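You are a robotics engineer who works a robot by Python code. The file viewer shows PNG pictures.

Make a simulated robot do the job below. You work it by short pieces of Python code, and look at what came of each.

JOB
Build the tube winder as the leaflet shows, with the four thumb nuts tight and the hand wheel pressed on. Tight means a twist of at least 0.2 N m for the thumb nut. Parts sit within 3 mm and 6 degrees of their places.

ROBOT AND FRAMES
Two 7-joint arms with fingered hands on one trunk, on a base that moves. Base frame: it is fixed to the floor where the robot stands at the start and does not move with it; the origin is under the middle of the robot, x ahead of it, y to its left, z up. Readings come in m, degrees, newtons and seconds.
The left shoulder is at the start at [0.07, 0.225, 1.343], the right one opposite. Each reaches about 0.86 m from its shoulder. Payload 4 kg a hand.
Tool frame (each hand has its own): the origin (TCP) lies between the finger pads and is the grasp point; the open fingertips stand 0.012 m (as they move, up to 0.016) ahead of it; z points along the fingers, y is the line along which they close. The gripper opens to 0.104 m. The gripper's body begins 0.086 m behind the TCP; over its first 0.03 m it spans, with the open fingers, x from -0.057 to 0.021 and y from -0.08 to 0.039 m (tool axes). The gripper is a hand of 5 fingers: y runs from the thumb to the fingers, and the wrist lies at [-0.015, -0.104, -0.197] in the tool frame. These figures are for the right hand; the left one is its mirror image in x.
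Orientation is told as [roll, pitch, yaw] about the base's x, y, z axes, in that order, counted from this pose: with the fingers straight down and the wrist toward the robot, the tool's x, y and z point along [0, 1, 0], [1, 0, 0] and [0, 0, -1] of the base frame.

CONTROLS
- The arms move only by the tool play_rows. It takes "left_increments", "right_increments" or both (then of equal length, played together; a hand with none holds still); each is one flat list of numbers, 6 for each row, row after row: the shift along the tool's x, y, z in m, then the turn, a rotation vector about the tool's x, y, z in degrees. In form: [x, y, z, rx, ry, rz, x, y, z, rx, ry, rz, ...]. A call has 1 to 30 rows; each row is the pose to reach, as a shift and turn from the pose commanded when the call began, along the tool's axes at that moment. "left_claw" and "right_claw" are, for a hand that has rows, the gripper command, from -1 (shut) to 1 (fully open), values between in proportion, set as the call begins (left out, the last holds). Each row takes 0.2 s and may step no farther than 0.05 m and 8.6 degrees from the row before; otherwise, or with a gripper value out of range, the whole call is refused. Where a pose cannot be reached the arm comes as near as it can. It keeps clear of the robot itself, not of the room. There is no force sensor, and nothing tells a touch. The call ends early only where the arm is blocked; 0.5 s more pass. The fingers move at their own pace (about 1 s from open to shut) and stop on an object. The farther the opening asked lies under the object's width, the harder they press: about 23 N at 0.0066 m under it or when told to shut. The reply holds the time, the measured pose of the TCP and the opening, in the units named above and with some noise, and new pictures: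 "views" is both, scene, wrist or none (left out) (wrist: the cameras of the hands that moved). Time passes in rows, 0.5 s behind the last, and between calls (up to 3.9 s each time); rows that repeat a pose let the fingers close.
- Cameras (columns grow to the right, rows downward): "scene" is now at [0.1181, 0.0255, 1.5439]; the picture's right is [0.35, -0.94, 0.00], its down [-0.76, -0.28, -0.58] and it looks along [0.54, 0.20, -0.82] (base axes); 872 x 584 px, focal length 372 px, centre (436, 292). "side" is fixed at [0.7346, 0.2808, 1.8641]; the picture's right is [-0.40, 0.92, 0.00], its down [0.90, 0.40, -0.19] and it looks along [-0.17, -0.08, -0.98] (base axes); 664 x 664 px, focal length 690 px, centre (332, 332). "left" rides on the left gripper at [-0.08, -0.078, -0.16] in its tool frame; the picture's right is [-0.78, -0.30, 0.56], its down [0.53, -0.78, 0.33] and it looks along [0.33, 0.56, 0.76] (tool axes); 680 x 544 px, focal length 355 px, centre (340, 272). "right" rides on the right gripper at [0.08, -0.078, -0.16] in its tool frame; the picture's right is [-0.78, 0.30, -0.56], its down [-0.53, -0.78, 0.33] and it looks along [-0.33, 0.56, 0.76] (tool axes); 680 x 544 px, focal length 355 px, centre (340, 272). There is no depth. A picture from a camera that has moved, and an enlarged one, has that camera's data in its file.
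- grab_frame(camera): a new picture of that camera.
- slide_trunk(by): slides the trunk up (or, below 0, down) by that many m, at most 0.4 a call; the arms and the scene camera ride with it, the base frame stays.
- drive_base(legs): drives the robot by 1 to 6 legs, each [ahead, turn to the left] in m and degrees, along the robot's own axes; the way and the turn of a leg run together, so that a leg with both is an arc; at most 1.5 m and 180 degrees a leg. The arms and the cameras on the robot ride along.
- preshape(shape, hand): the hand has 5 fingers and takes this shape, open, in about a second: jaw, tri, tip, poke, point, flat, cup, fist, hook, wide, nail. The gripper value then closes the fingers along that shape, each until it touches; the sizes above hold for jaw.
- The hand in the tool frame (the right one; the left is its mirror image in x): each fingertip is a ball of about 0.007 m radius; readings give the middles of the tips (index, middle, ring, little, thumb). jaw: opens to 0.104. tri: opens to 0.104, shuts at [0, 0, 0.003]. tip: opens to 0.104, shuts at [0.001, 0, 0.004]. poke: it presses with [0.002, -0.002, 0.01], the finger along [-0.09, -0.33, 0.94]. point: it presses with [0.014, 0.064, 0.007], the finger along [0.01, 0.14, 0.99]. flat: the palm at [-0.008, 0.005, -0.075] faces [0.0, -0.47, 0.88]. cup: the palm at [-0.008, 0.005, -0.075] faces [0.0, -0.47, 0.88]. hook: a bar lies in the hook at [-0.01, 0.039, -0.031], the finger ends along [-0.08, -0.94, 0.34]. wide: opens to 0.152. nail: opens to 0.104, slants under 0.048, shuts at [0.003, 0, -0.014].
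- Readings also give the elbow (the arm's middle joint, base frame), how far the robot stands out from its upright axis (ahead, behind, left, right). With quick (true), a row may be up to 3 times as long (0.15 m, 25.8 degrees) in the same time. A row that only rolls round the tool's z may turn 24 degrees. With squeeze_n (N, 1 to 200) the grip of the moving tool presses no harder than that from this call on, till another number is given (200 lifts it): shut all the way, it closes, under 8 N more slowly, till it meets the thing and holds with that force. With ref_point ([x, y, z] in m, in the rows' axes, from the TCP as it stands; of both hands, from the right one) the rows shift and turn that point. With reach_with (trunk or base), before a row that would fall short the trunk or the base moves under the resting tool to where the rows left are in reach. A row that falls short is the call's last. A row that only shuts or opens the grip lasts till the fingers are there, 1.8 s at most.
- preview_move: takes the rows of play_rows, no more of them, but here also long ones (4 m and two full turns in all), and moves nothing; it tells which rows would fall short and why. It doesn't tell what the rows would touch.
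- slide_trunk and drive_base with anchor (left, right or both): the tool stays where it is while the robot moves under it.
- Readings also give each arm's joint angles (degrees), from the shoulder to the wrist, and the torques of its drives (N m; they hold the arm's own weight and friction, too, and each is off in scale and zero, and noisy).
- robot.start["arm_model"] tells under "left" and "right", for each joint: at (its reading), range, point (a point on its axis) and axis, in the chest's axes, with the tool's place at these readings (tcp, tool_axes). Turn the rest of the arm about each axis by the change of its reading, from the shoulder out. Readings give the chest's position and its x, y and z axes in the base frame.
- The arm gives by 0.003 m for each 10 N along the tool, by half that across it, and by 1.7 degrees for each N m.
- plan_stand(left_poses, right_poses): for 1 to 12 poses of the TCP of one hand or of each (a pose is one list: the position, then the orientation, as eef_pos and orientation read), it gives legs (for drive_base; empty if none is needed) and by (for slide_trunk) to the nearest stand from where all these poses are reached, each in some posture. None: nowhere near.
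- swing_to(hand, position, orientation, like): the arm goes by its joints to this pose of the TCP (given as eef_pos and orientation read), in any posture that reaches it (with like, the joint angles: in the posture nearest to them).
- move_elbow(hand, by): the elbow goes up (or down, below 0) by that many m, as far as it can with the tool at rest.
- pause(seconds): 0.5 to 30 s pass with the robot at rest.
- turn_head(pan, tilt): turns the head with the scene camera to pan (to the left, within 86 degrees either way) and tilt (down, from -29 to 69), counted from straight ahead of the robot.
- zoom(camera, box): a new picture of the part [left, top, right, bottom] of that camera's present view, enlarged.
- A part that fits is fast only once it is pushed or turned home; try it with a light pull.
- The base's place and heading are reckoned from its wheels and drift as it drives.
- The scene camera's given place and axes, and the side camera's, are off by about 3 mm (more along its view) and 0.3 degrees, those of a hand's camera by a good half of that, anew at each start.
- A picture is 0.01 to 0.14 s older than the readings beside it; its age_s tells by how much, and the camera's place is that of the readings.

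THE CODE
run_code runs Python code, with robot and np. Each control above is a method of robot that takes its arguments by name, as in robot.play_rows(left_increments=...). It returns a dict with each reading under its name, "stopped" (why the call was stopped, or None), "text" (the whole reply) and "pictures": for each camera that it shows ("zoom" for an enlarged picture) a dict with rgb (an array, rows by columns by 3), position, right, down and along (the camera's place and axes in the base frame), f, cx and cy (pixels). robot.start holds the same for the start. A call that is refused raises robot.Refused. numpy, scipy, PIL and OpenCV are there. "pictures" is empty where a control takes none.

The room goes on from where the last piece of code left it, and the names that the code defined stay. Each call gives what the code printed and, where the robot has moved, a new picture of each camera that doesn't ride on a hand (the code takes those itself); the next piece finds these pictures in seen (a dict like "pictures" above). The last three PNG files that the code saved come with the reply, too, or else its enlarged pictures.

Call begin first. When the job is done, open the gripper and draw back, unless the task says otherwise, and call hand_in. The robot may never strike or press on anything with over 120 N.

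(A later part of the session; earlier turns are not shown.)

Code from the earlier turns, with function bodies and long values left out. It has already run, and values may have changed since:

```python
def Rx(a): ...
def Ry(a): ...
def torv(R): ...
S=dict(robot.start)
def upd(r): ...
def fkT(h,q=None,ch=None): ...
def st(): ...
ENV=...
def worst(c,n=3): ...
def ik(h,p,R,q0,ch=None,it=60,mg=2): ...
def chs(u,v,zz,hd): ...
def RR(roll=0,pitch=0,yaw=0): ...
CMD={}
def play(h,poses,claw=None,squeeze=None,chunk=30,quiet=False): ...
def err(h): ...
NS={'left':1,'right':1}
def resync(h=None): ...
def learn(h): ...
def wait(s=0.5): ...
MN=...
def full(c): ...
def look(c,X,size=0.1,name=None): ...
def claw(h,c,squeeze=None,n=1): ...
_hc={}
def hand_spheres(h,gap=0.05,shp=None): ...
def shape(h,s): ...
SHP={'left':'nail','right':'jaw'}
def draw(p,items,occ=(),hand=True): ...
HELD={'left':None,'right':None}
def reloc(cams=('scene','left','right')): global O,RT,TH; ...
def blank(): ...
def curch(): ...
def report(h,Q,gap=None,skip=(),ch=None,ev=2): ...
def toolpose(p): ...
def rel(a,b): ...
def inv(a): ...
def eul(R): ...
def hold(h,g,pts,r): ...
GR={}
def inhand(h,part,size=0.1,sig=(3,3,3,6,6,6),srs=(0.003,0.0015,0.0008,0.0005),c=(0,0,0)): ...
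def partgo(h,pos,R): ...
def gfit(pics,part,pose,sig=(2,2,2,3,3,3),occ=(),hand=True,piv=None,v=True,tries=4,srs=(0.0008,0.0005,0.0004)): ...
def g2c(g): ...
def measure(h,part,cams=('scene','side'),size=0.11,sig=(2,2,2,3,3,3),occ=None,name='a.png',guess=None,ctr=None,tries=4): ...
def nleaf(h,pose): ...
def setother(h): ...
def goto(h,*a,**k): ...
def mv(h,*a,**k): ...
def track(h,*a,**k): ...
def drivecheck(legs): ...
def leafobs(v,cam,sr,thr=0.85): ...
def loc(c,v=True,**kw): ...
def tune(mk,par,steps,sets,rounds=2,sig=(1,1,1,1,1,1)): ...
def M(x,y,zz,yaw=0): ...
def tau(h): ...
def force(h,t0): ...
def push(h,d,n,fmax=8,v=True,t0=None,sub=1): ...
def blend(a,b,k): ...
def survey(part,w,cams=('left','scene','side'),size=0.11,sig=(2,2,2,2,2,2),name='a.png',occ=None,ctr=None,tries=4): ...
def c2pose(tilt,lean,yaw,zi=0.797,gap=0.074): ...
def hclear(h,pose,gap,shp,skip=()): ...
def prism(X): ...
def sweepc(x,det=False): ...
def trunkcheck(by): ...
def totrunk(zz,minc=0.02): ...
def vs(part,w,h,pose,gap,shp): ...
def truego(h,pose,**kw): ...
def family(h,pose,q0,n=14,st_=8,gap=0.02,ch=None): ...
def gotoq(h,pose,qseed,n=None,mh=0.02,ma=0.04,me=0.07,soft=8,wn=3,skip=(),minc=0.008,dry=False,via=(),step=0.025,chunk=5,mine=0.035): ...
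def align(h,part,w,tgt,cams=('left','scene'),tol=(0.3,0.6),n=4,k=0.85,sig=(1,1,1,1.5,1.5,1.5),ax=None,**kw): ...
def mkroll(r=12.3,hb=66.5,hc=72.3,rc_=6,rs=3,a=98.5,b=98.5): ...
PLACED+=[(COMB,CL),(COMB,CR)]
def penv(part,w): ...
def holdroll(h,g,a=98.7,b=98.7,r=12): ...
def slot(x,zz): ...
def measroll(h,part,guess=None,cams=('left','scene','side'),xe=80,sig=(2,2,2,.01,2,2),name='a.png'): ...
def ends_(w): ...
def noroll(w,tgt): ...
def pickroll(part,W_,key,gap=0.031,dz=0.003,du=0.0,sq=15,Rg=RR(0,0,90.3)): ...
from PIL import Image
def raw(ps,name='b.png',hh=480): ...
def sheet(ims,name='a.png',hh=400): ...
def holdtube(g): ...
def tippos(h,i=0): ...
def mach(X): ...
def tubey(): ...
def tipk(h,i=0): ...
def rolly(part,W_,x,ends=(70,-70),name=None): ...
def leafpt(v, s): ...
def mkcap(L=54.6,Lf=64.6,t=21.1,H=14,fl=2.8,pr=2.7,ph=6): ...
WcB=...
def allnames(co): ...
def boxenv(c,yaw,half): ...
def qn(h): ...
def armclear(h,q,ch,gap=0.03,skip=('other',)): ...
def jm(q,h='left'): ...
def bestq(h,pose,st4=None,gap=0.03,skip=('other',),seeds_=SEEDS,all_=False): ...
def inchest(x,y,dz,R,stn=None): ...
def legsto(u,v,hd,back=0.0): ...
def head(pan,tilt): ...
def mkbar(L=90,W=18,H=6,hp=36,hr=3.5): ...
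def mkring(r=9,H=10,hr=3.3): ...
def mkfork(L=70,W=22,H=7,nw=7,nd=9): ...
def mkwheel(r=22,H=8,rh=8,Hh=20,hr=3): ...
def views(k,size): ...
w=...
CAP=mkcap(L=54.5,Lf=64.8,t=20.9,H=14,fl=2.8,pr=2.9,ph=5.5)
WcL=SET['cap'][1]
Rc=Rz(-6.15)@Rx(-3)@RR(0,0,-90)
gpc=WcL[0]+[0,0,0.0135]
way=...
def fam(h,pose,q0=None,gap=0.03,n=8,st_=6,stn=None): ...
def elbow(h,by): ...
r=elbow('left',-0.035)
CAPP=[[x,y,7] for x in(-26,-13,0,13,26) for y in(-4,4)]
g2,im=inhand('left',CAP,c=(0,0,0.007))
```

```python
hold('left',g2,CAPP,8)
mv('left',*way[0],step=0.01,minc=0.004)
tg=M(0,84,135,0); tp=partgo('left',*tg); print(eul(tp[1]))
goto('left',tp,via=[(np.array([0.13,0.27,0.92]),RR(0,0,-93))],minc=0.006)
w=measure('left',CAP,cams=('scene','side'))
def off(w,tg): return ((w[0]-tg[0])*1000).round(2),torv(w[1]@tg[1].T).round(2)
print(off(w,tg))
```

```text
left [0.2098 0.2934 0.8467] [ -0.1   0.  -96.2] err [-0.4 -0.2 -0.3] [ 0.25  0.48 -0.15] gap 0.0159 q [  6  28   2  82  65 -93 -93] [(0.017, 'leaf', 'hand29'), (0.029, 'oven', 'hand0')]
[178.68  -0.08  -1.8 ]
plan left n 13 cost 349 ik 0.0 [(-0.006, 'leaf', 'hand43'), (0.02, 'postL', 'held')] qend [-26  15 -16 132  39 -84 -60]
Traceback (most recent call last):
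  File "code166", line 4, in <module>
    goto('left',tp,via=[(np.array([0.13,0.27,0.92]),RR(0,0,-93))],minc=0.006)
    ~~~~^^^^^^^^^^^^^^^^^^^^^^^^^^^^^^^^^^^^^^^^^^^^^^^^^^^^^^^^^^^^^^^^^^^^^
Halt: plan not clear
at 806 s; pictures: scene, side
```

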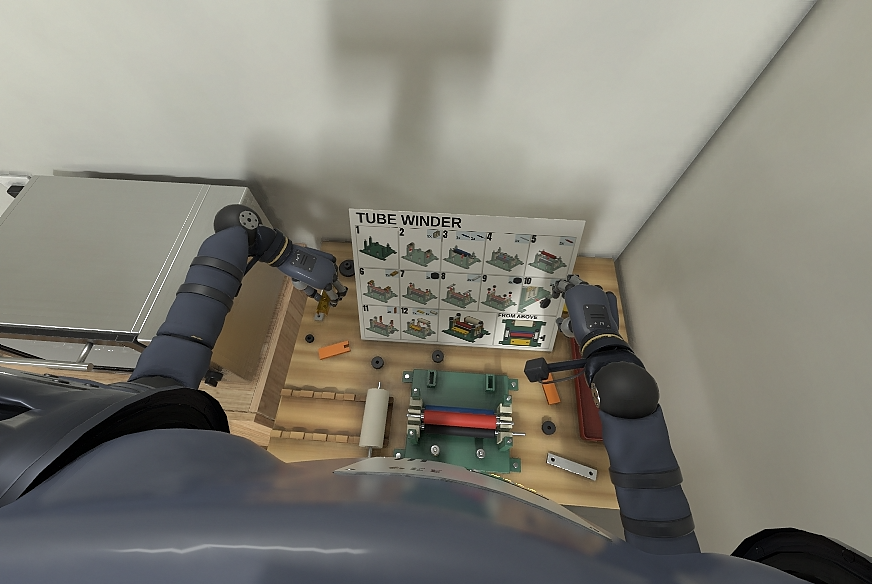

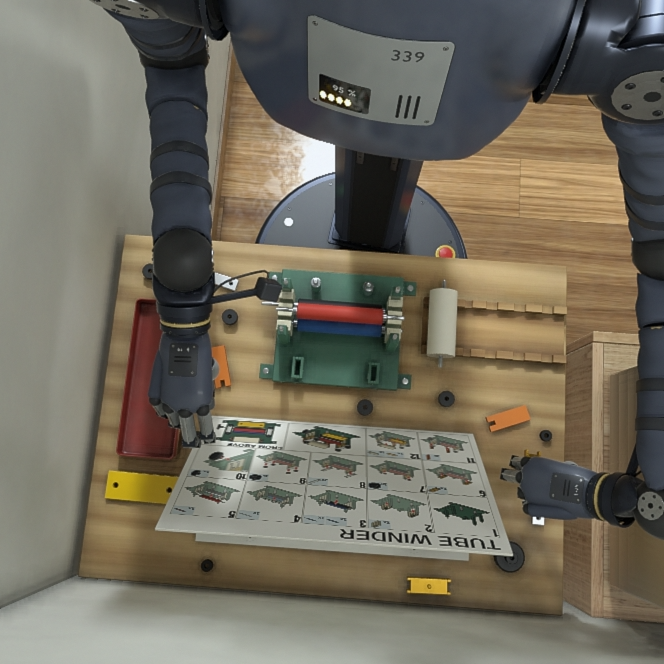

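```python
mv('left',np.array([0.11,0.295,0.89]),RR(0,0,-93),step=0.015,minc=0.008)
totrunk(1.41); reloc(('scene',))
tg=M(0,84,135,0); tp=partgo('left',*tg)
goto('left',tp)
w=measure('left',CAP,cams=('scene','side'))
def off(w,tg): return ((w[0]-tg[0])*1000).round(2),torv(w[1]@tg[1].T).round(2)
print(off(w,tg))
```

```text
left [0.1102 0.2952 0.8903] [ -0.   0. -93.] err [1.1 1.4 1.8] [ 0.21  0.09 -0.2 ] gap 0.0158 q [-15  29  13 108  68 -94 -84] [(0.054, 'oven', 'fore4'), (0.084, 'leaf', 'hand43')]
trunk by 0.06 (0.052, 'leaf', 'hand33')
t 811.2 chest [-0.2432  0.0351  1.4093] head -7.64 stopped None
left [0.1085 0.2969 0.9509] [ -0.1   0.2 -93.2] gap 0.0158 tri q [-15.4, 29.0, 13.2, 108.4, 68.2, -94.2, -84.0] elb [-0.179  0.417  1.127]
right [ 0.1736 -0.1627  1.0081] [  0.2 -24.9   2.5] gap 0.033 tri q [-20.1, 11.5, -14.8, 124.5, -6.3, -41.0, 13.2] elb [-0.303 -0.247  1.096]
trunk stopped: None
scene 111 dp [ 0.1 -0.1  0.1] dr [0.01 0.   0.  ] 0.03
reloc yaw 0.001 t [ 0.1 -0.1  0. ]
plan left n 8 cost 48 ik 0.0 [(0.02, 'postL', 'held'), (0.056, 'red', 'held')] qend [-28  12 -15 122  39 -76 -69]
gfit [ -9.2  83.6 892.8] [ 0.82 -0.04  0.22] scores [0.7, 0.7, 0.7, 0.7] final 0.69
(array([-0.31, -0.94, -0.28]), array([ 0.82, -0.03, -0.02]))
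at 815 s; pictures: scene, side, a.png
```

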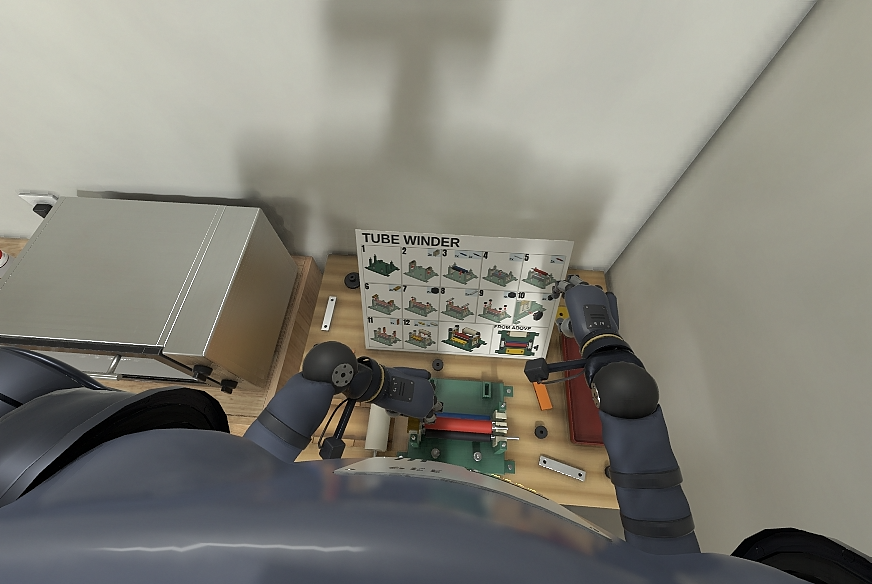

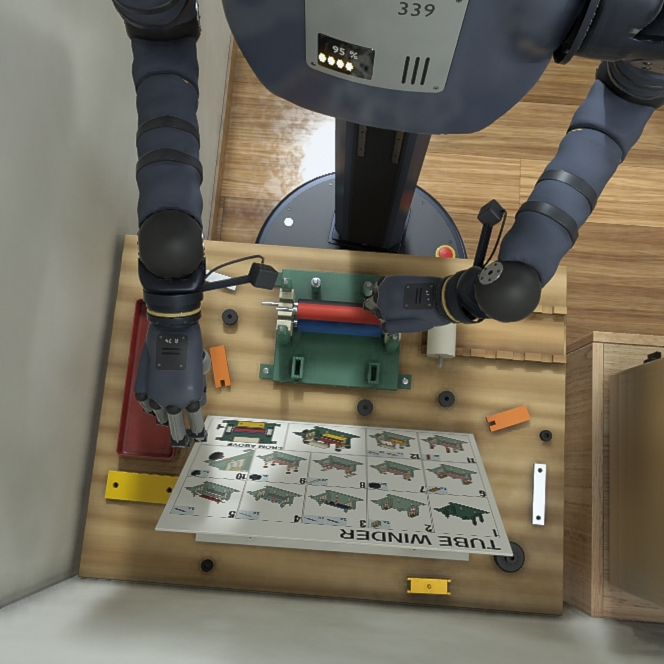

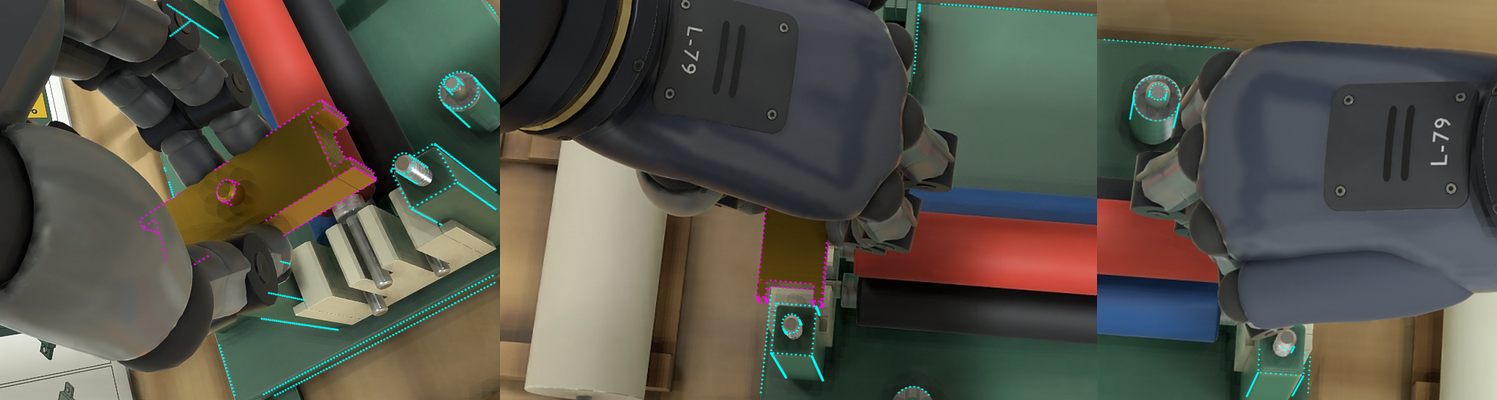

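```python
def findview(h,X,campos,yaws,pits=(-50,-35,-20,-5,10),rolls=(-30,-15,0,15,30),top=6,minh=0.03):
    setother(h);out=[];X=np.array(X)
    for cp in campos:
      cp=np.array(cp);d=X-cp;d/=np.linalg.norm(d)
      for yw in yaws:
        for pt in pits:
          for rl in rolls:
            R=RR(rl,pt,yw);dc=(R@MN[h][1]).T@d
            if dc[2]<0.5:continue
            u=340+355*dc[0]/dc[2];v=272+355*dc[1]/dc[2]
            uu=u if h=='right' else 680-u
            if not(70<uu<290 and 70<v<470):continue
            pose=(cp-R@MN[h][0],R);c=worst(hclear(h,pose,0.03,SHP[h]),1)[0]
            if c[0]<minh:continue
            q,e=ik(h,*pose,qn(h))
            if e>1e-3:continue
            a=armclear(h,q,chs(*curch()),skip=())
            out.append((min(a[0],0.07)*1000+min(jm(q,h),15)-np.abs(q-qn(h)).sum()*0.03,cp,(rl,pt,yw),(int(u),int(v)),c,a,q.round(0),pose))
    out.sort(key=lambda o:-o[0])
    for o in out[:top]:print(round(o[0]),*o[1:7])
    return out
o=findview('right',M(0,84,100)[0],[(0.04,-0.12,0.98),(0.0,-0.14,1.0),(0.08,-0.10,1.0),(-0.05,-0.12,0.98)],(-30,-15,0,15,30,45,60))
blank()
```

```text
-1 [ 0.04 -0.12  0.98] (30, -35, 60) (92, 304) (0.046, 'leaf', 43) (-0.004, 'rwall', 'up6') [  55.   19. -130.   65.   40.   46.   40.]
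-11 [ 0.04 -0.12  0.98] (30, -20, 60) (129, 221) (0.0355, 'leaf', 43) (-0.015, 'rwall', 'up6') [ 22.  24. -65.  67. 118. -44. -76.]
-47 [ 0.   -0.14  1.  ] (30, -35, 60) (171, 319) (0.0436, 'other', 27) (-0.05, 'rwall', 'up6') [  54.   28. -127.   78.   37.   41.   35.]
-56 [ 0.   -0.14  1.  ] (30, -50, 60) (120, 413) (0.0345, 'other', 26) (-0.06, 'rwall', 'up6') [  43.   31. -107.   77.   19.   49.   40.]
-64 [-0.05 -0.12  0.98] (30, -50, 45) (114, 397) (0.0313, 'other', 26) (-0.07, 'rwall', 'up6') [ 24.  36. -88.  82.  17.  40.  31.]
-81 [ 0.   -0.14  1.  ] (15, -20, 60) (121, 172) (0.0401, 'postR', 17) (-0.084, 'rwall', 'up6') [ 24.  39. -75.  87. 116. -23. -75.]
at 815 s; pictures: a.png
```

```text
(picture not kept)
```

```python
tg=M(0,84.2,100,0)
w=align('left',CAP,w,tg,cams=('scene',),tol=(0.3,0.5),n=5,k=0.6,size=0.09)
print(off(w,tg))
```

```text
gfit [ -9.   85.  858.9] [-0.04 -0.04  0.34] scores [0.67, 0.67, 0.67, 0.67] final 0.66
  off [-0.04  0.27  0.81] [-0.04 -0.03  0.1 ]
(array([-0.04,  0.27,  0.81]), array([-0.04, -0.03,  0.1 ]))
at 817 s; pictures: scene, side, a.png
```

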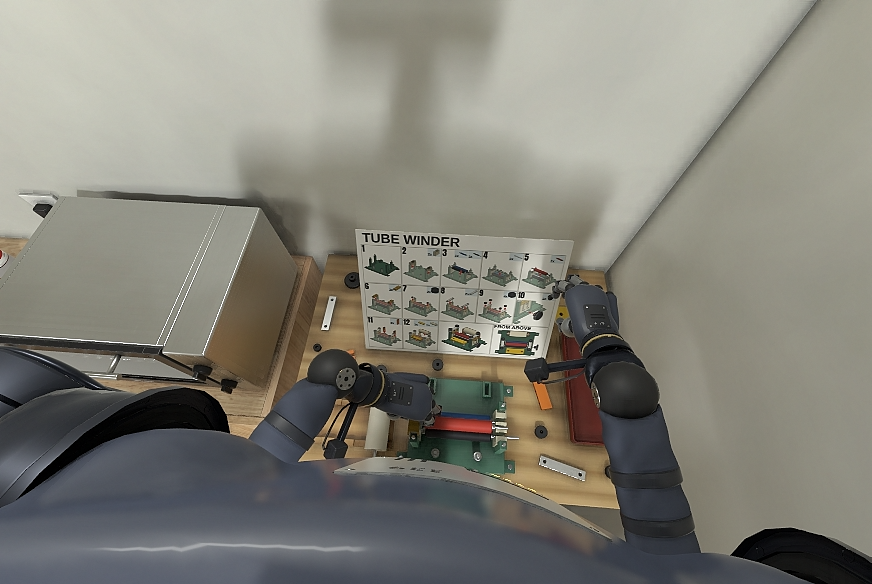

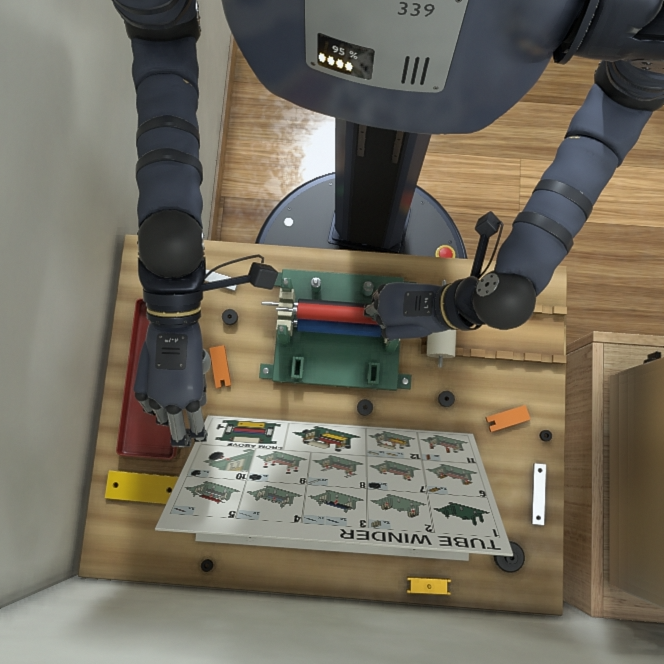

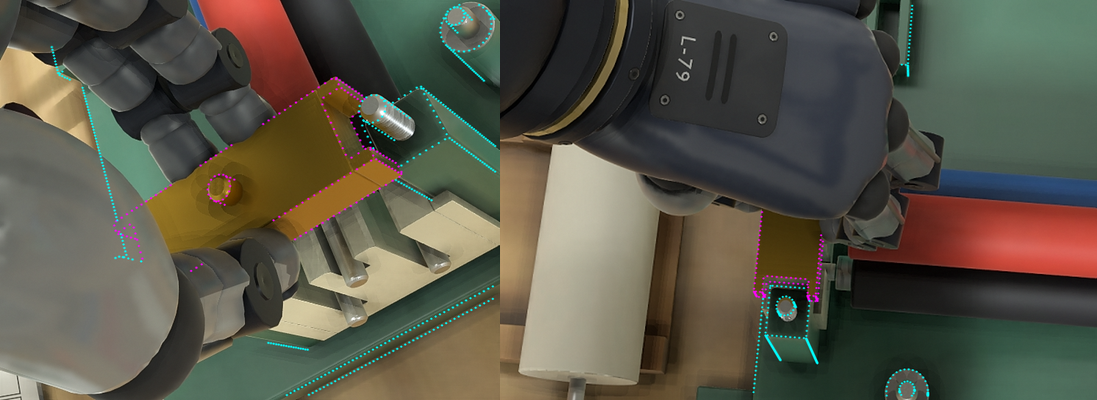

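```python
mv('left',d=[-0.0002,-0.0003,0],free=False,check=False,v=False)
print(push('left',[0,0,-0.010],7,fmax=4))
w=measure('left',CAP,cams=('scene',),size=0.09); print(off(w,M(0,84,90.8)))
```

```text
1.4 [-0.0, 0.0, 0.0] [1.1, 0.0, -0.3]
2.9 [-0.4, -0.5, 0.9] [1.3, -1.9, -0.3]
4.3 [-0.2, 0.2, 0.7] [0.7, -1.2, -1.2]
5.7 [-0.8, 0.9, 0.5] [0.9, -0.2, -0.6]
7.1 [-0.9, 0.3, 1.8] [2.4, -0.2, 0.5]
8.6 [0.1, -2.0, -0.2] [0.6, -1.2, 0.3]
10.0 [0.1, -1.8, 1.1] [1.7, -0.3, -1.4]
True
gfit [ -8.7  85.1 847.9] [ 0.34 -0.04  0.21] scores [0.66, 0.66, 0.65, 0.65] final 0.6
(array([ 0.26,  0.53, -0.95]), array([ 0.34, -0.03, -0.03]))
at 821 s; pictures: scene, side, a.png
```

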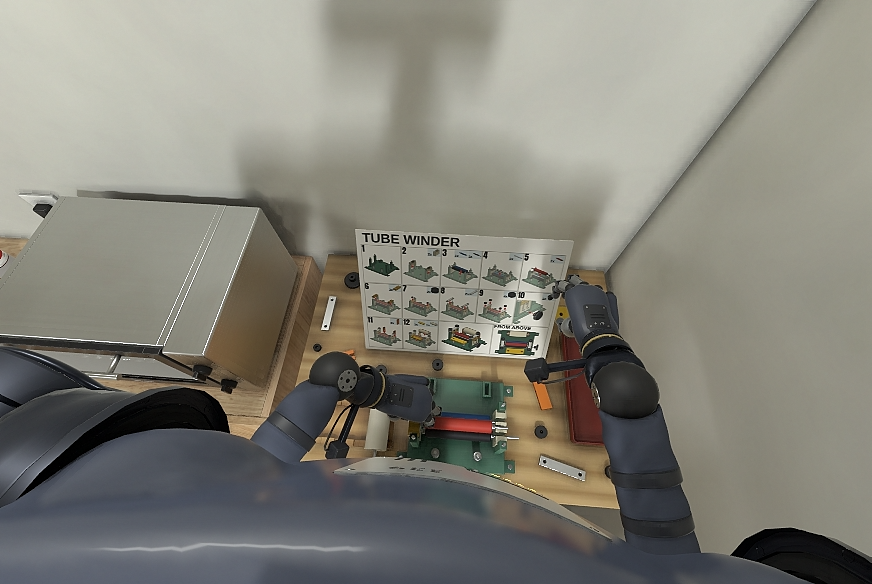

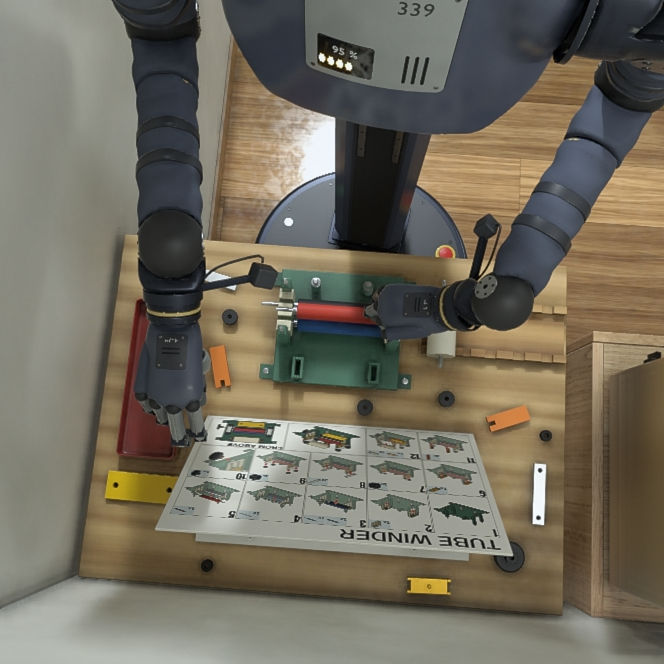

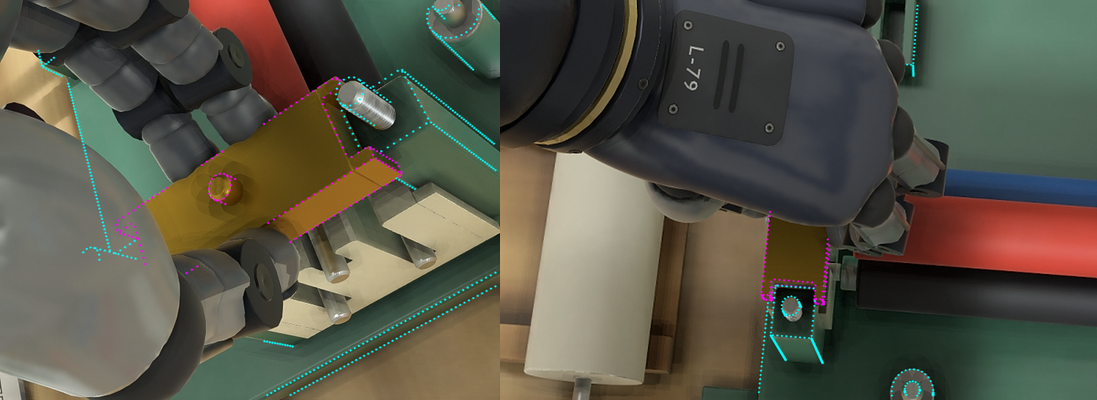

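```python
print(push('left',[-0.0004,-0.0002,-0.0145],8,fmax=4.5))
print(claw('left',g2c(0.028),n=4)); HELD['left']=None
print(push('left',[0,0,0.03],5,fmax=6,v=False))
mv('left',d=[0,0.02,0.04],free=False,check=False,v=False)
mv('left',d=[-0.0,0.05,0.0],free=False,v=False)
WCL=survey(CAP,M(0,84,72.8),cams=('left','scene','side'),sig=(1,1,2,1,1,1),size=0.1)
print(mach(WCL[0]),eul(WCL[1]))
```

```text
1.8 [-0.0, 0.0, 0.0] [1.1, 0.5, 0.6]
3.6 [0.6, 0.7, 0.5] [0.5, 0.4, 0.7]
5.4 [1.6, 0.3, -1.3] [0.4, 0.5, 0.1]
7.3 [0.5, 0.3, -0.6] [1.1, -0.2, 0.0]
9.1 [1.7, -0.1, -0.2] [0.6, -1.7, 0.6]
10.9 [1.2, 0.1, -0.8] [0.5, 0.1, 0.3]
12.7 [1.4, -0.5, -0.5] [-1.1, -1.2, -0.6]
14.5 [1.9, 0.4, -1.0] [1.2, -1.7, 1.3]
True
0.0287
True
gfit [ -9.6  84.2 831.4] [-0.17  0.01 -0.13] scores [0.77, 0.77, 0.77, 0.77] final 0.76
[-0.7 83.6 73.4] [-0.17  0.01 -0.13]
at 834 s; pictures: scene, side, a.png
```

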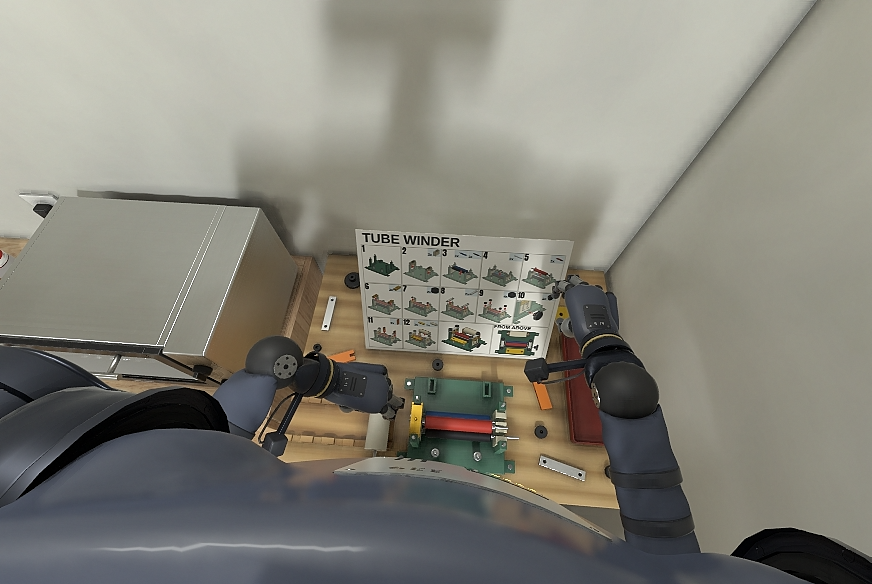

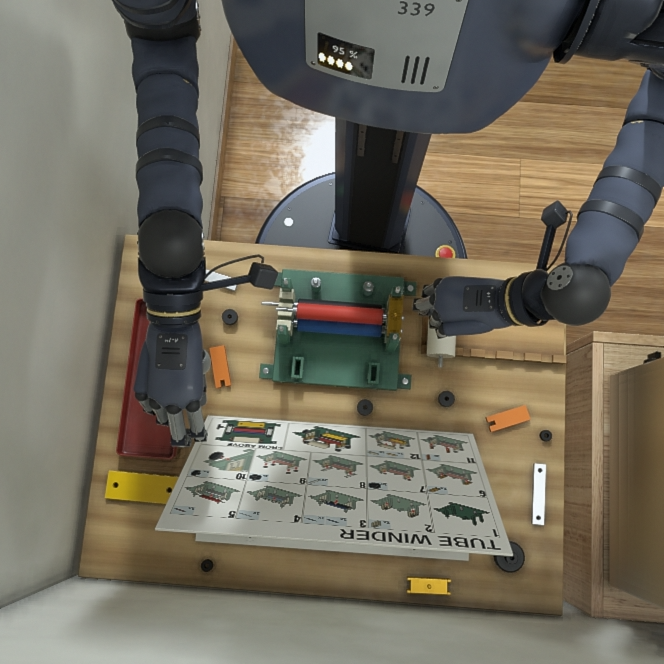

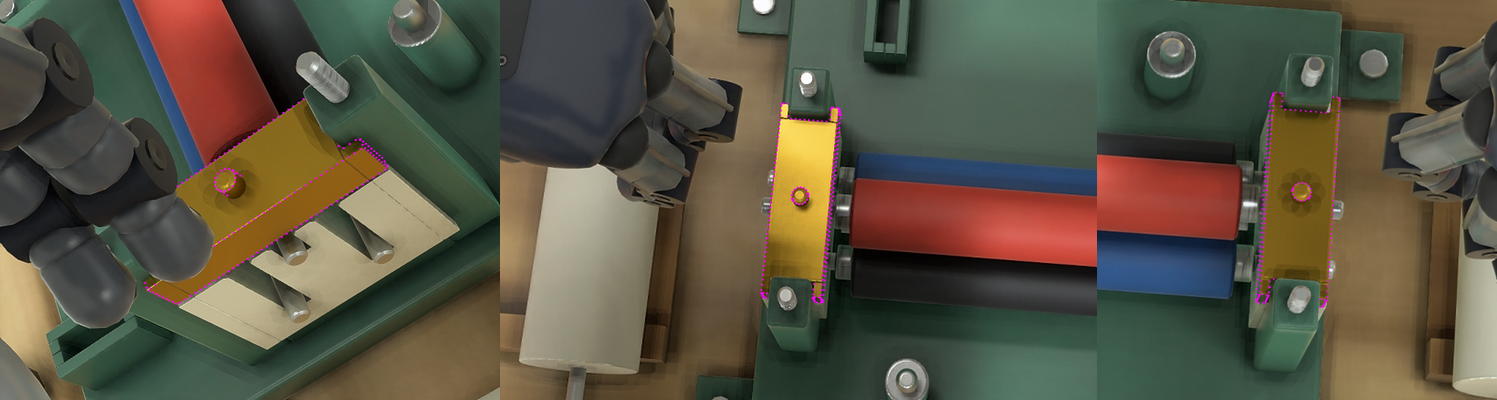

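```python
PLACED.append((CAP,WCL)); ENV['capL']=penv(CAP,WCL)
fB=ENV.pop('capB'); c0=curch()
def dragpose(dv,lean,tilt,yaw,dz=0,v0=0.018):
    R=Rx(tilt)@Ry(-lean)@RR(0,0,yaw);c=WcB[0]+[0,v0+dv,0.021+dz];return c-R@[-0.002,0.0,0.003],R
# hand model: use the true poke layout (index tip at the TCP, thumb folded)
_H0,_R0=hand_spheres('left',0.0,'poke');Hp=_H0.copy()
Hp[26]=[-0.002,0,0.003];Hp[27]=[-0.003,0.007,-0.005];Hp[24]=[-0.004,0.014,-0.013];Hp[25]=[-0.005,0.02,-0.026];Hp[22]=[-0.006,0.026,-0.039]
Hp[19]=[-0.010,0,-0.039];Hp[20]=[-0.009,-0.012,-0.04];Hp[17]=[-0.008,-0.024,-0.042];Hp[18]=[-0.004,-0.032,-0.047]
for k in list(_hc):
    if k[2]=='poke':_hc.pop(k)
_hc[('left',0.0,'poke')]=(Hp,_R0);_hc[('right',0.0,'poke')]=(Hp*[-1,1,1],_R0)
res=[]
for lean in (35,40,45,50,55):
  for tilt in (5,0,-5,-10):
    for yaw in (-110,-100,-90,-80,-70):
      wv=[]
      for dv in (0,0.025,0.05): wv+=worst(hclear('left',dragpose(dv,lean,tilt,yaw),0.0,'poke',('other','table')),2)
      wv.sort(); res.append((wv[0][0],lean,tilt,yaw,wv[:4]))
res.sort(key=lambda r:-r[0])
for r in res[:8]: print(r)
_,lean,tilt,yaw,_=res[0]
for zz in (1.22,1.26,1.30,1.34):
    stn=(c0[0],c0[1],zz,c0[3]); print(zz,[ (lambda b:None if b is None else (b[1].astype(int).tolist(),b[2]))(bestq('left',dragpose(dv,lean,tilt,yaw),stn,0.0)) for dv in (0,0.05)])
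ENV['capB']=fB; blank()
```

```text
(0.0199, 45, -10, -110, [(0.0199, 'gus', 28), (0.0224, 'back', 45), (0.0226, 'back', 45), (0.0228, 'back', 45)])
(0.0188, 45, -10, -100, [(0.0188, 'gus', 21), (0.0213, 'back', 45), (0.0214, 'back', 45), (0.0216, 'back', 45)])
(0.0178, 45, -10, -90, [(0.0178, 'gus', 21), (0.0191, 'back', 43), (0.0193, 'back', 43), (0.0195, 'back', 43)])
(0.0176, 50, -10, -100, [(0.0176, 'gus', 23), (0.0199, 'wheel', 17), (0.0229, 'back', 26), (0.0231, 'back', 26)])
(0.017, 50, -10, -110, [(0.017, 'gus', 12), (0.0229, 'back', 26), (0.0231, 'back', 26), (0.0231, 'wheel', 17)])
(0.0169, 40, -10, -110, [(0.0169, 'back', 45), (0.0171, 'back', 45), (0.0173, 'back', 45), (0.0217, 'gus', 21)])
(0.0167, 40, -5, -110, [(0.0167, 'gus', 21), (0.017, 'back', 45), (0.0171, 'back', 45), (0.0173, 'back', 45)])
(0.0166, 55, -10, -100, [(0.0166, 'gus', 23), (0.0171, 'wheel', 18), (0.0176, 'barL', 3), (0.0183, 'barL', 3)])
1.22 [([15, 17, 0, 81, 61, -66, -124], (0.045, 'leaf', 'fore5')), ([15, 20, 4, 79, 65, -69, -129], (0.036, 'oven', 'fore1'))]
1.26 [([15, 16, 0, 74, 63, -62, -130], (0.044, 'leaf', 'fore5')), ([15, 19, 4, 71, 67, -66, -135], (0.042, 'oven', 'fore5'))]
1.3 [([64, 40, -119, 65, 34, 19, -22], (0.046, 'leaf', 'fore6')), ([17, 18, 4, 62, 69, -62, -143], (0.043, 'oven', 'fore6'))]
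1.34 [([60, 34, -123, 55, 41, 25, -26], (0.046, 'leaf', 'fore6')), ([20, 16, 4, 51, 71, -59, -152], (0.043, 'oven', 'fore6'))]
at 834 s; pictures: a.png
```

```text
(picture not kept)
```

```python
mv('left',np.array([0.06,0.28,1.0]),RR(0,0,-95),step=0.025)
shape('left','poke'); wait(1.0); print(S['left_fingertips'])
totrunk(1.32); reloc(('scene',))
DP=lambda dv,dz=0:dragpose(dv,45,-10,-105,dz)
fB=ENV.pop('capB')
for dv,dz in ((0.10,0.08),(0.09,0.04),(0.05,0.02),(0.0,0.012),(0,0)):
    print(dv,dz,worst(hclear('left',DP(dv,dz),0.0,'poke',('other',)),3))
ENV['capB']=fB
gotoq('left',DP(0.09,0.07),[18,20,4,62,69,-62,-140],dry=True)
blank()
```

```text
left [0.0599 0.2797 0.9999] [  0.1  -0.  -95. ] err [-0.5 -1.2 -0.5] [-0.22 -0.18  0.1 ] gap 0.0287 q [-26  36  14 124  75 -90 -75] [(0.12, 'oven', 'hand17'), (0.174, 'leaf', 'hand43')]
[[-0.0056, -0.0112, -0.0016], [0.0078, -0.003, -0.0473], [0.025, -0.0068, -0.0557], [0.0364, -0.0086, -0.0618], [-0.0158, 0.0075, -0.0383]]
trunk by -0.09 (0.037, 'leaf', 'hand33')
t 845.7 chest [-0.2436  0.0351  1.3206] head -7.64 stopped None
left [0.0596 0.2794 0.9095] [  0.2  -0.1 -94.9] gap 0.0001 poke q [-26.4, 36.1, 14.4, 123.3, 75.0, -89.7, -75.7] elb [-0.22   0.459  1.074]
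right [ 0.1741 -0.1635  0.918 ] [  0.2 -24.9   2.5] gap 0.033 tri q [-20.1, 11.4, -14.8, 124.2, -6.4, -40.7, 13.2] elb [-0.304 -0.243  1.007]
trunk stopped: None
scene 114 dp [-0.2  0.3  0.1] dr [ 0.01 -0.   -0.  ] 0.04
reloc yaw -0.0 t [-0.2  0.3  0. ]
0.1 0.08 [(-0.004, 'oven', 0), (0.0214, 'back', 45), (0.062, 'leaf', 11)]
0.09 0.04 [(-0.0013, 'oven', 0), (0.0214, 'back', 45), (0.0499, 'wheel', 27)]
0.05 0.02 [(0.0217, 'back', 45), (0.034, 'table', 26), (0.0387, 'oven', 0)]
0.0 0.012 [(0.0196, 'gus', 21), (0.0221, 'back', 45), (0.026, 'table', 26)]
0 0 [(0.014, 'table', 26), (0.0196, 'gus', 23), (0.0221, 'back', 45)]
planq left n 13 cost 586 ik 0.0 [(0.0, 'oven', 'hand0'), (0.012, 'leaf', 'hand11')] qend [  15   22    6   70   73  -66 -135] want [  15   22    7   70   72  -66 -136]
at 846 s; pictures: scene, side, a.png
```

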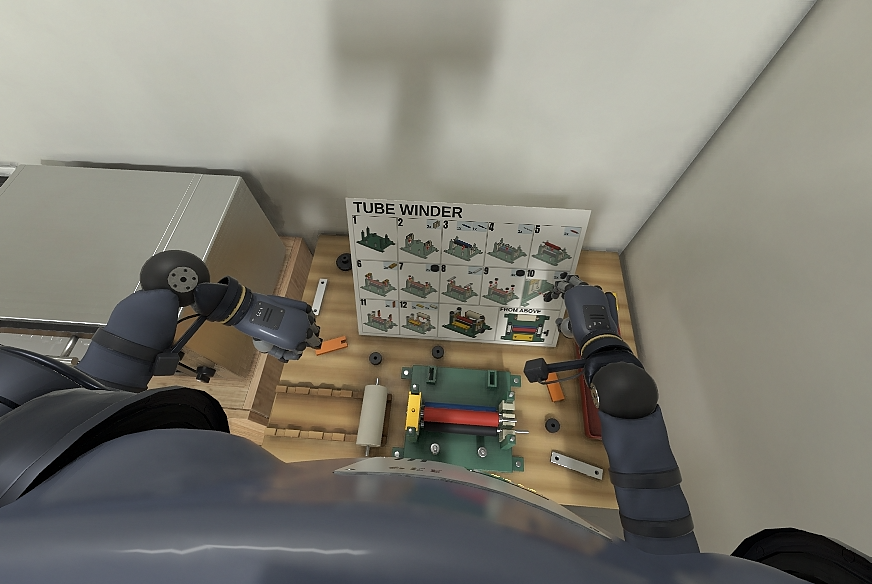

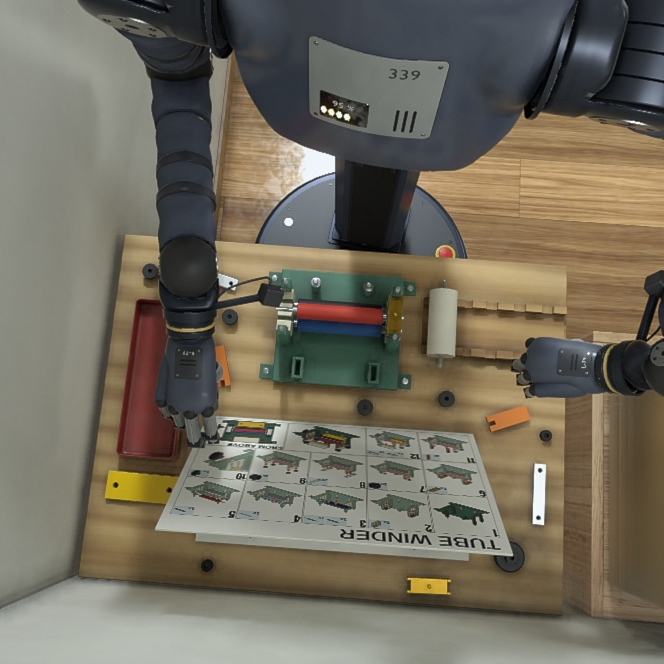

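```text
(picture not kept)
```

```python
print(S['left_fingertips'])
for dv,dz in ((0.06,0.03),(0.05,0.025),(0.04,0.025)):
    print(dv,dz,worst(hclear('left',DP(dv,dz),0.0,'poke',('other',)),3))
via=[(np.array([0.22,0.275,0.85]),Ry(-35)@RR(0,0,-80)),(np.array([0.32,0.262,0.835]),Ry(-45)@RR(0,0,-90))]
for p_ in via: print(worst(hclear('left',p_,0.0,'poke',('other',)),3))
gotoq('left',DP(0.05,0.025),[18,20,4,62,69,-62,-140],dry=True,via=via,n=20)
print(gotoq.__dict__.keys(),goto.__dict__.keys())
report('left',goto.Q if not hasattr(gotoq,'Q') else gotoq.Q)
blank()
```

```text
[[-0.0045, -0.0073, 0.0004], [0.0078, -0.003, -0.0473], [0.025, -0.0068, -0.0557], [0.0364, -0.0086, -0.0618], [-0.0166, 0.0073, -0.0389]]
0.06 0.03 [(0.0216, 'back', 45), (0.0287, 'oven', 0), (0.044, 'table', 26)]
0.05 0.025 [(0.0217, 'back', 45), (0.0387, 'oven', 0), (0.039, 'table', 26)]
0.04 0.025 [(0.0218, 'back', 45), (0.0343, 'capB', 26), (0.039, 'table', 26)]
[(0.0167, 'leaf', 29), (0.0212, 'oven', 0), (0.0814, 'table', 26)]
[(0.0093, 'leaf', 11), (0.032, 'oven', 0), (0.046, 'wheel', 26)]
Traceback (most recent call last):
  File "code174", line 6, in <module>
    gotoq('left',DP(0.05,0.025),[18,20,4,62,69,-62,-140],dry=True,via=via,n=20)
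    ~~~~~^^^^^^^^^^^^^^^^^^^^^^^^^^^^^^^^^^^^^^^^^^^^^^^^^^^^^^^^^^^^^^^^^^^^^^
ValueError: setting an array element with a sequence. The requested array has an inhomogeneous shape after 2 dimensions. The detected shape was (2, 3) + inhomogeneous part.
at 846 s; pictures: none, as the robot has not moved
```

```python
via=[(np.array([0.22,0.277,0.85]),Ry(-35)@RR(0,0,-80)),(np.array([0.32,0.272,0.83]),Ry(-45)@RR(0,0,-90))]
qv=[];q=qn('left')
for p_ in via+[DP(0.05,0.025)]:
    q,e=ik('left',*p_,np.array([5,20,5,85,62,-70,-110.]) if not qv else q);qv.append(q);print(q.round(0),e,armclear('left',q,chs(*curch())))
out=gotoq('left',DP(0.05,0.025),qv[-1],dry=True,via=qv[:2],n=20)
print(type(out),gotoq.__dict__.keys(),goto.__dict__.keys())
Q=goto.Q if out is None else out
report('left',Q)
blank()
```

```text
[ -17.   17.   17.  105.   66.  -61. -107.] 1.3511462363803479e-05 (0.021, 'oven', 'fore6')
[  -1.   19.    9.   86.   68.  -56. -125.] 4.386168598316015e-06 (0.023, 'oven', 'fore5')
[  16.   19.    2.   63.   73.  -59. -140.] 6.254330907673033e-06 (0.039, 'oven', 'fore5')
planq left n 20 cost 130 ik 0.0 [(0.02, 'leaf', 'hand11'), (0.022, 'back', 'hand45')] qend [  16   19    2   63   73  -59 -140] want [  16   19    2   63   73  -59 -140]
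<class 'numpy.ndarray'> dict_keys(['Q']) dict_keys(['Q'])
0 [0.059 0.279 0.909] [  0.   0. -95.] plan elb [-0.22  0.46  1.08] | mn [-26  36  14 123  75 -90 -76] [-0.22  0.46  1.08] [(0.071, 'oven', 'fore4'), (0.121, 'rails', 'hand26')] 0.07
2 [0.126 0.275 0.937] [ 15.  -3. -93.] plan elb [-0.2   0.45  1.06] | mn [-22  34  18 123  76 -83 -82] [-0.2   0.45  1.06] [(0.075, 'oven', 'fore4'), (0.1, 'leaf', 'hand43')] 0.08
4 [0.188 0.28  0.972] [ 29.  -5. -90.] plan elb [-0.19  0.43  1.05] | mn [-18  31  21 122  76 -76 -88] [-0.19  0.43  1.05] [(0.076, 'oven', 'fore3'), (0.082, 'leaf', 'hand26')] 0.09
6 [0.242 0.294 1.01 ] [ 42.  -7. -87.] plan elb [-0.18  0.42  1.04] | mn [-14  29  24 121  75 -69 -94] [-0.18  0.42  1.04] [(0.071, 'oven', 'fore3'), (0.072, 'leaf', 'hand27')] 0.1
8 [0.285 0.311 1.04 ] [ 54.  -9. -83.] plan elb [-0.16  0.4   1.03] | mn [ -11   25   26  120   73  -62 -100] [-0.16  0.4   1.03] [(0.064, 'oven', 'fore3'), (0.071, 'leaf', 'hand24')] 0.11
10 [0.319 0.323 1.05 ] [ 61. -11. -79.] plan elb [-0.15  0.38  1.02] | mn [  -8   22   25  116   71  -55 -105] [-0.15  0.38  1.02] [(0.053, 'oven', 'fore3'), (0.073, 'leaf', 'hand22')] 0.1
12 [0.347 0.326 1.026] [ 64. -11. -75.] plan elb [-0.14  0.36  1.01] | mn [  -6   18   23  111   69  -48 -110] [-0.14  0.36  1.01] [(0.042, 'oven', 'fore3'), (0.059, 'back', 'hand26')] 0.1
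14 [0.362 0.303 0.948] [ 60. -10. -74.] plan elb [-0.13  0.34  1.  ] | mn [  -3   14   17  100   67  -44 -116] [-0.13  0.34  1.  ] [(0.027, 'leaf', 'hand21'), (0.039, 'oven', 'fore5')] 0.09
16 [0.355 0.27  0.848] [ 51.  -7. -78.] plan elb [-0.12  0.33  1.  ] | mn [  -1   13   12   86   68  -44 -123] [-0.12  0.33  1.  ] [(0.029, 'leaf', 'hand11'), (0.042, 'oven', 'hand0')] 0.11
18 [0.363 0.226 0.81 ] [ 47.  -6. -87.] plan elb [-0.08  0.32  1.  ] | mn [   6   14    7   74   72  -49 -131] [-0.08  0.32  1.  ] [(0.036, 'leaf', 'hand8'), (0.038, 'capB', 'hand26')] 0.12
20 [0.385 0.235 0.808] [  46.    1. -101.] plan elb [-0.03  0.34  1.03] | mn [  16   19    2   63   73  -59 -140] [-0.03  0.34  1.03] [(0.022, 'back', 'hand45'), (0.039, 'oven', 'hand0')] 0.16
at 846 s; pictures: a.png
```

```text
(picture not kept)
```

```python
QIN=Q.copy()
gotoq('left',DP(0.05,0.025),qv[-1],via=qv[:2],n=20,step=0.02)
st(); print(S['left_fingertips'])
loc('left')
g=full('left')
wk=survey(CAP,WcB,cams=('left','side'),sig=(2,2,.3,.01,.01,1),occ=[],size=0.12)
Image.fromarray(g['rgb']).save('b.png')
```

```text
planq left n 20 cost 130 ik 0.0 [(0.02, 'leaf', 'hand11'), (0.022, 'back', 'hand45')] qend [  16   19    2   63   73  -59 -140] want [  16   19    2   63   73  -59 -140]
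t 858.0 chest [-0.2429  0.0349  1.3201] head -7.64 stopped None
left [0.3856 0.234  0.8073] [  45.6    0.9 -100.5] gap 0.0001 poke q [15.7, 19.8, 0.2, 63.5, 74.2, -58.6, -139.1] elb [-0.028  0.345  1.025]
right [ 0.174  -0.1632  0.9188] [  0.1 -24.9   2.5] gap 0.033 tri q [-20.1, 11.5, -14.8, 124.4, -6.3, -40.9, 13.2] elb [-0.303 -0.247  1.011]
[[-0.0045, -0.0073, 0.0004], [0.0078, -0.003, -0.0473], [0.025, -0.0068, -0.0557], [0.0364, -0.0086, -0.0618], [-0.0166, 0.0073, -0.0389]]
loc left n 3 edges 0 d [0. 0. 0. 0. 0. 0.]
gfit [385.3 166.7 758.3] [ 0.    0.   91.93] scores [0.4, 0.4, 0.4, 0.4] final 0.39
at 858 s; pictures: scene, side, a.png, b.png
```

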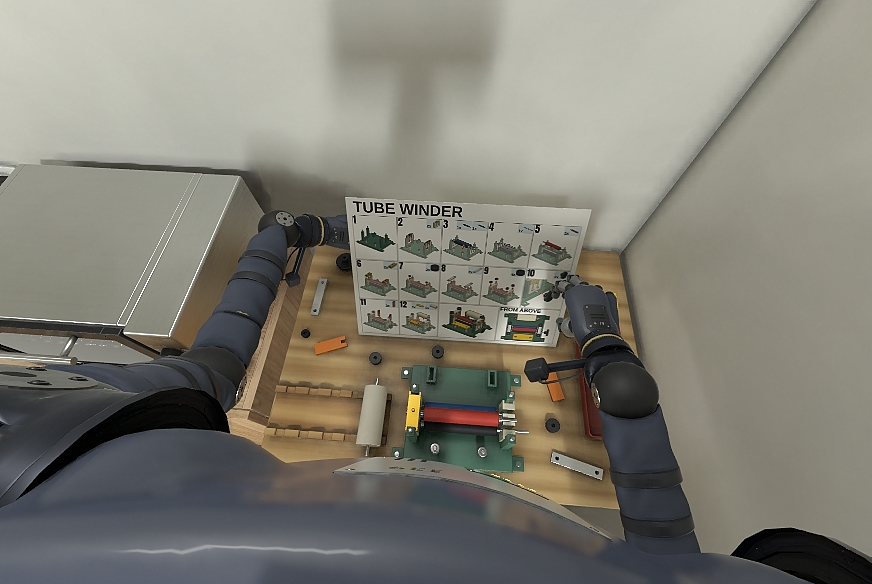

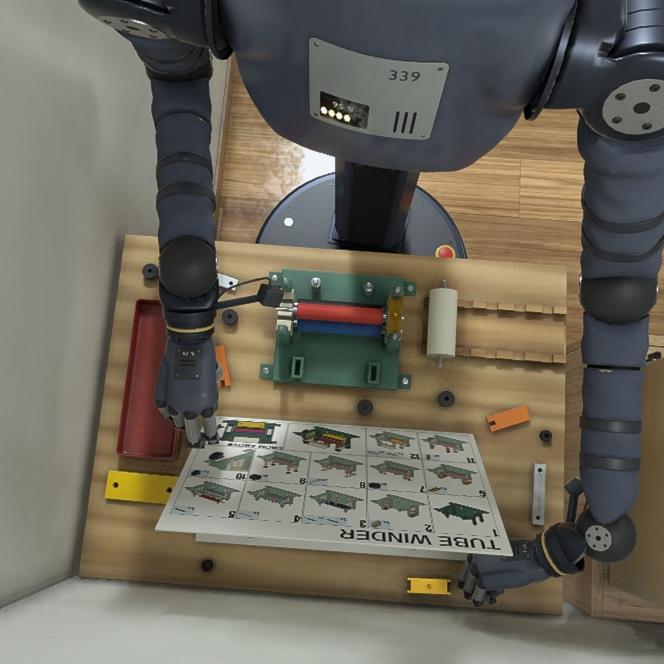

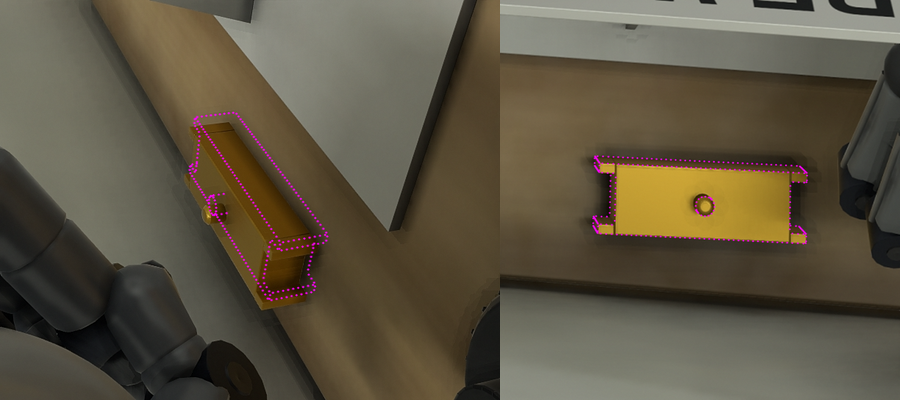

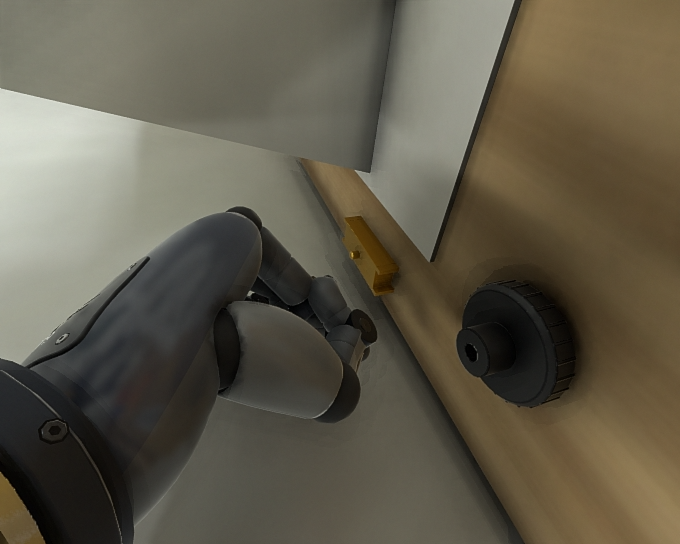

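```python
WcB=survey(CAP,WcB,cams=('side',),sig=(2,2,.1,.01,.01,1),occ=[],size=0.1,name=None); WcB=(np.r_[WcB[0][:2],0.7585],WcB[1])
def relfit(h,part,W_,size=0.12,sig=(4,4,4,.3,.3,.3),occ=(),name='a.png'):
    "offset (true - nominal) of the hand, from a part whose pose is known"
    loc(h,v=False);p=look(h,W_[0]+W_[1]@part.X.mean(0),size);w=gfit([p],part,W_,sig=sig,occ=list(occ),tries=6);tp=toolpose(p)
    if name:sheet([draw(p,[(part,w)])],name)
    true=(tp[0]+W_[0]-w[0],tp[1]);print('true-cmd',((true[0]-CMD[h][0])*1000).round(1));return true
tt=relfit('left',CAP,WcB)
tipl=np.array(S['left_fingertips'][0])
def tipnow(tt):return tt[0]+tt[1]@np.array(S['left_fingertips'][0])
goal=WcB[0]+WcB[1]@[0.017,0,0.014+0.007+0.008]
print(tipnow(tt),goal)
ENV.pop('capB')
mv('left',d=goal-tipnow(tt),step=0.008,free=False,minc=0.005)
tt=relfit('left',CAP,WcB); print((tipnow(tt)-goal)*1000,S['left_fingertips'][0])
sheet([look('side',goal,0.1),look('left',goal,0.1)],'b.png')
```

```text
gfit [385.3 166.8 758. ] [ 0.    0.   91.96] scores [0.71, 0.71, 0.71, 0.71] final 0.7
gfit [389.9 165.5 759.3] [-0.27  0.04 91.85] scores [0.77, 0.77, 0.77, 0.77, 0.76, 0.76] final 0.76
true-cmd [-3.6  0.5  0.1]
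[0.3796 0.2431 0.8042] [0.3847 0.1837 0.7875]
left [0.3898 0.1755 0.7908] [  45.8    0.7 -100.5] err [-0.4 -0.4 -0.2] [0.03 0.33 0.05] gap 0.0001 q [  17   14   -3   61   70  -53 -138] [(0.01, 'gus', 'hand21'), (0.016, 'back', 'hand45')]
gfit [388.  167.4 759.7] [-0.21 -0.08 91.87] scores [0.77, 0.77, 0.77, 0.77, 0.77, 0.77] final 0.77
true-cmd [-3.5 -1.  -0.7]
[ 0.0617 -1.513  -0.815 ] [-0.0045, -0.0073, 0.0004]
at 860 s; pictures: scene, side, a.png, b.png
```

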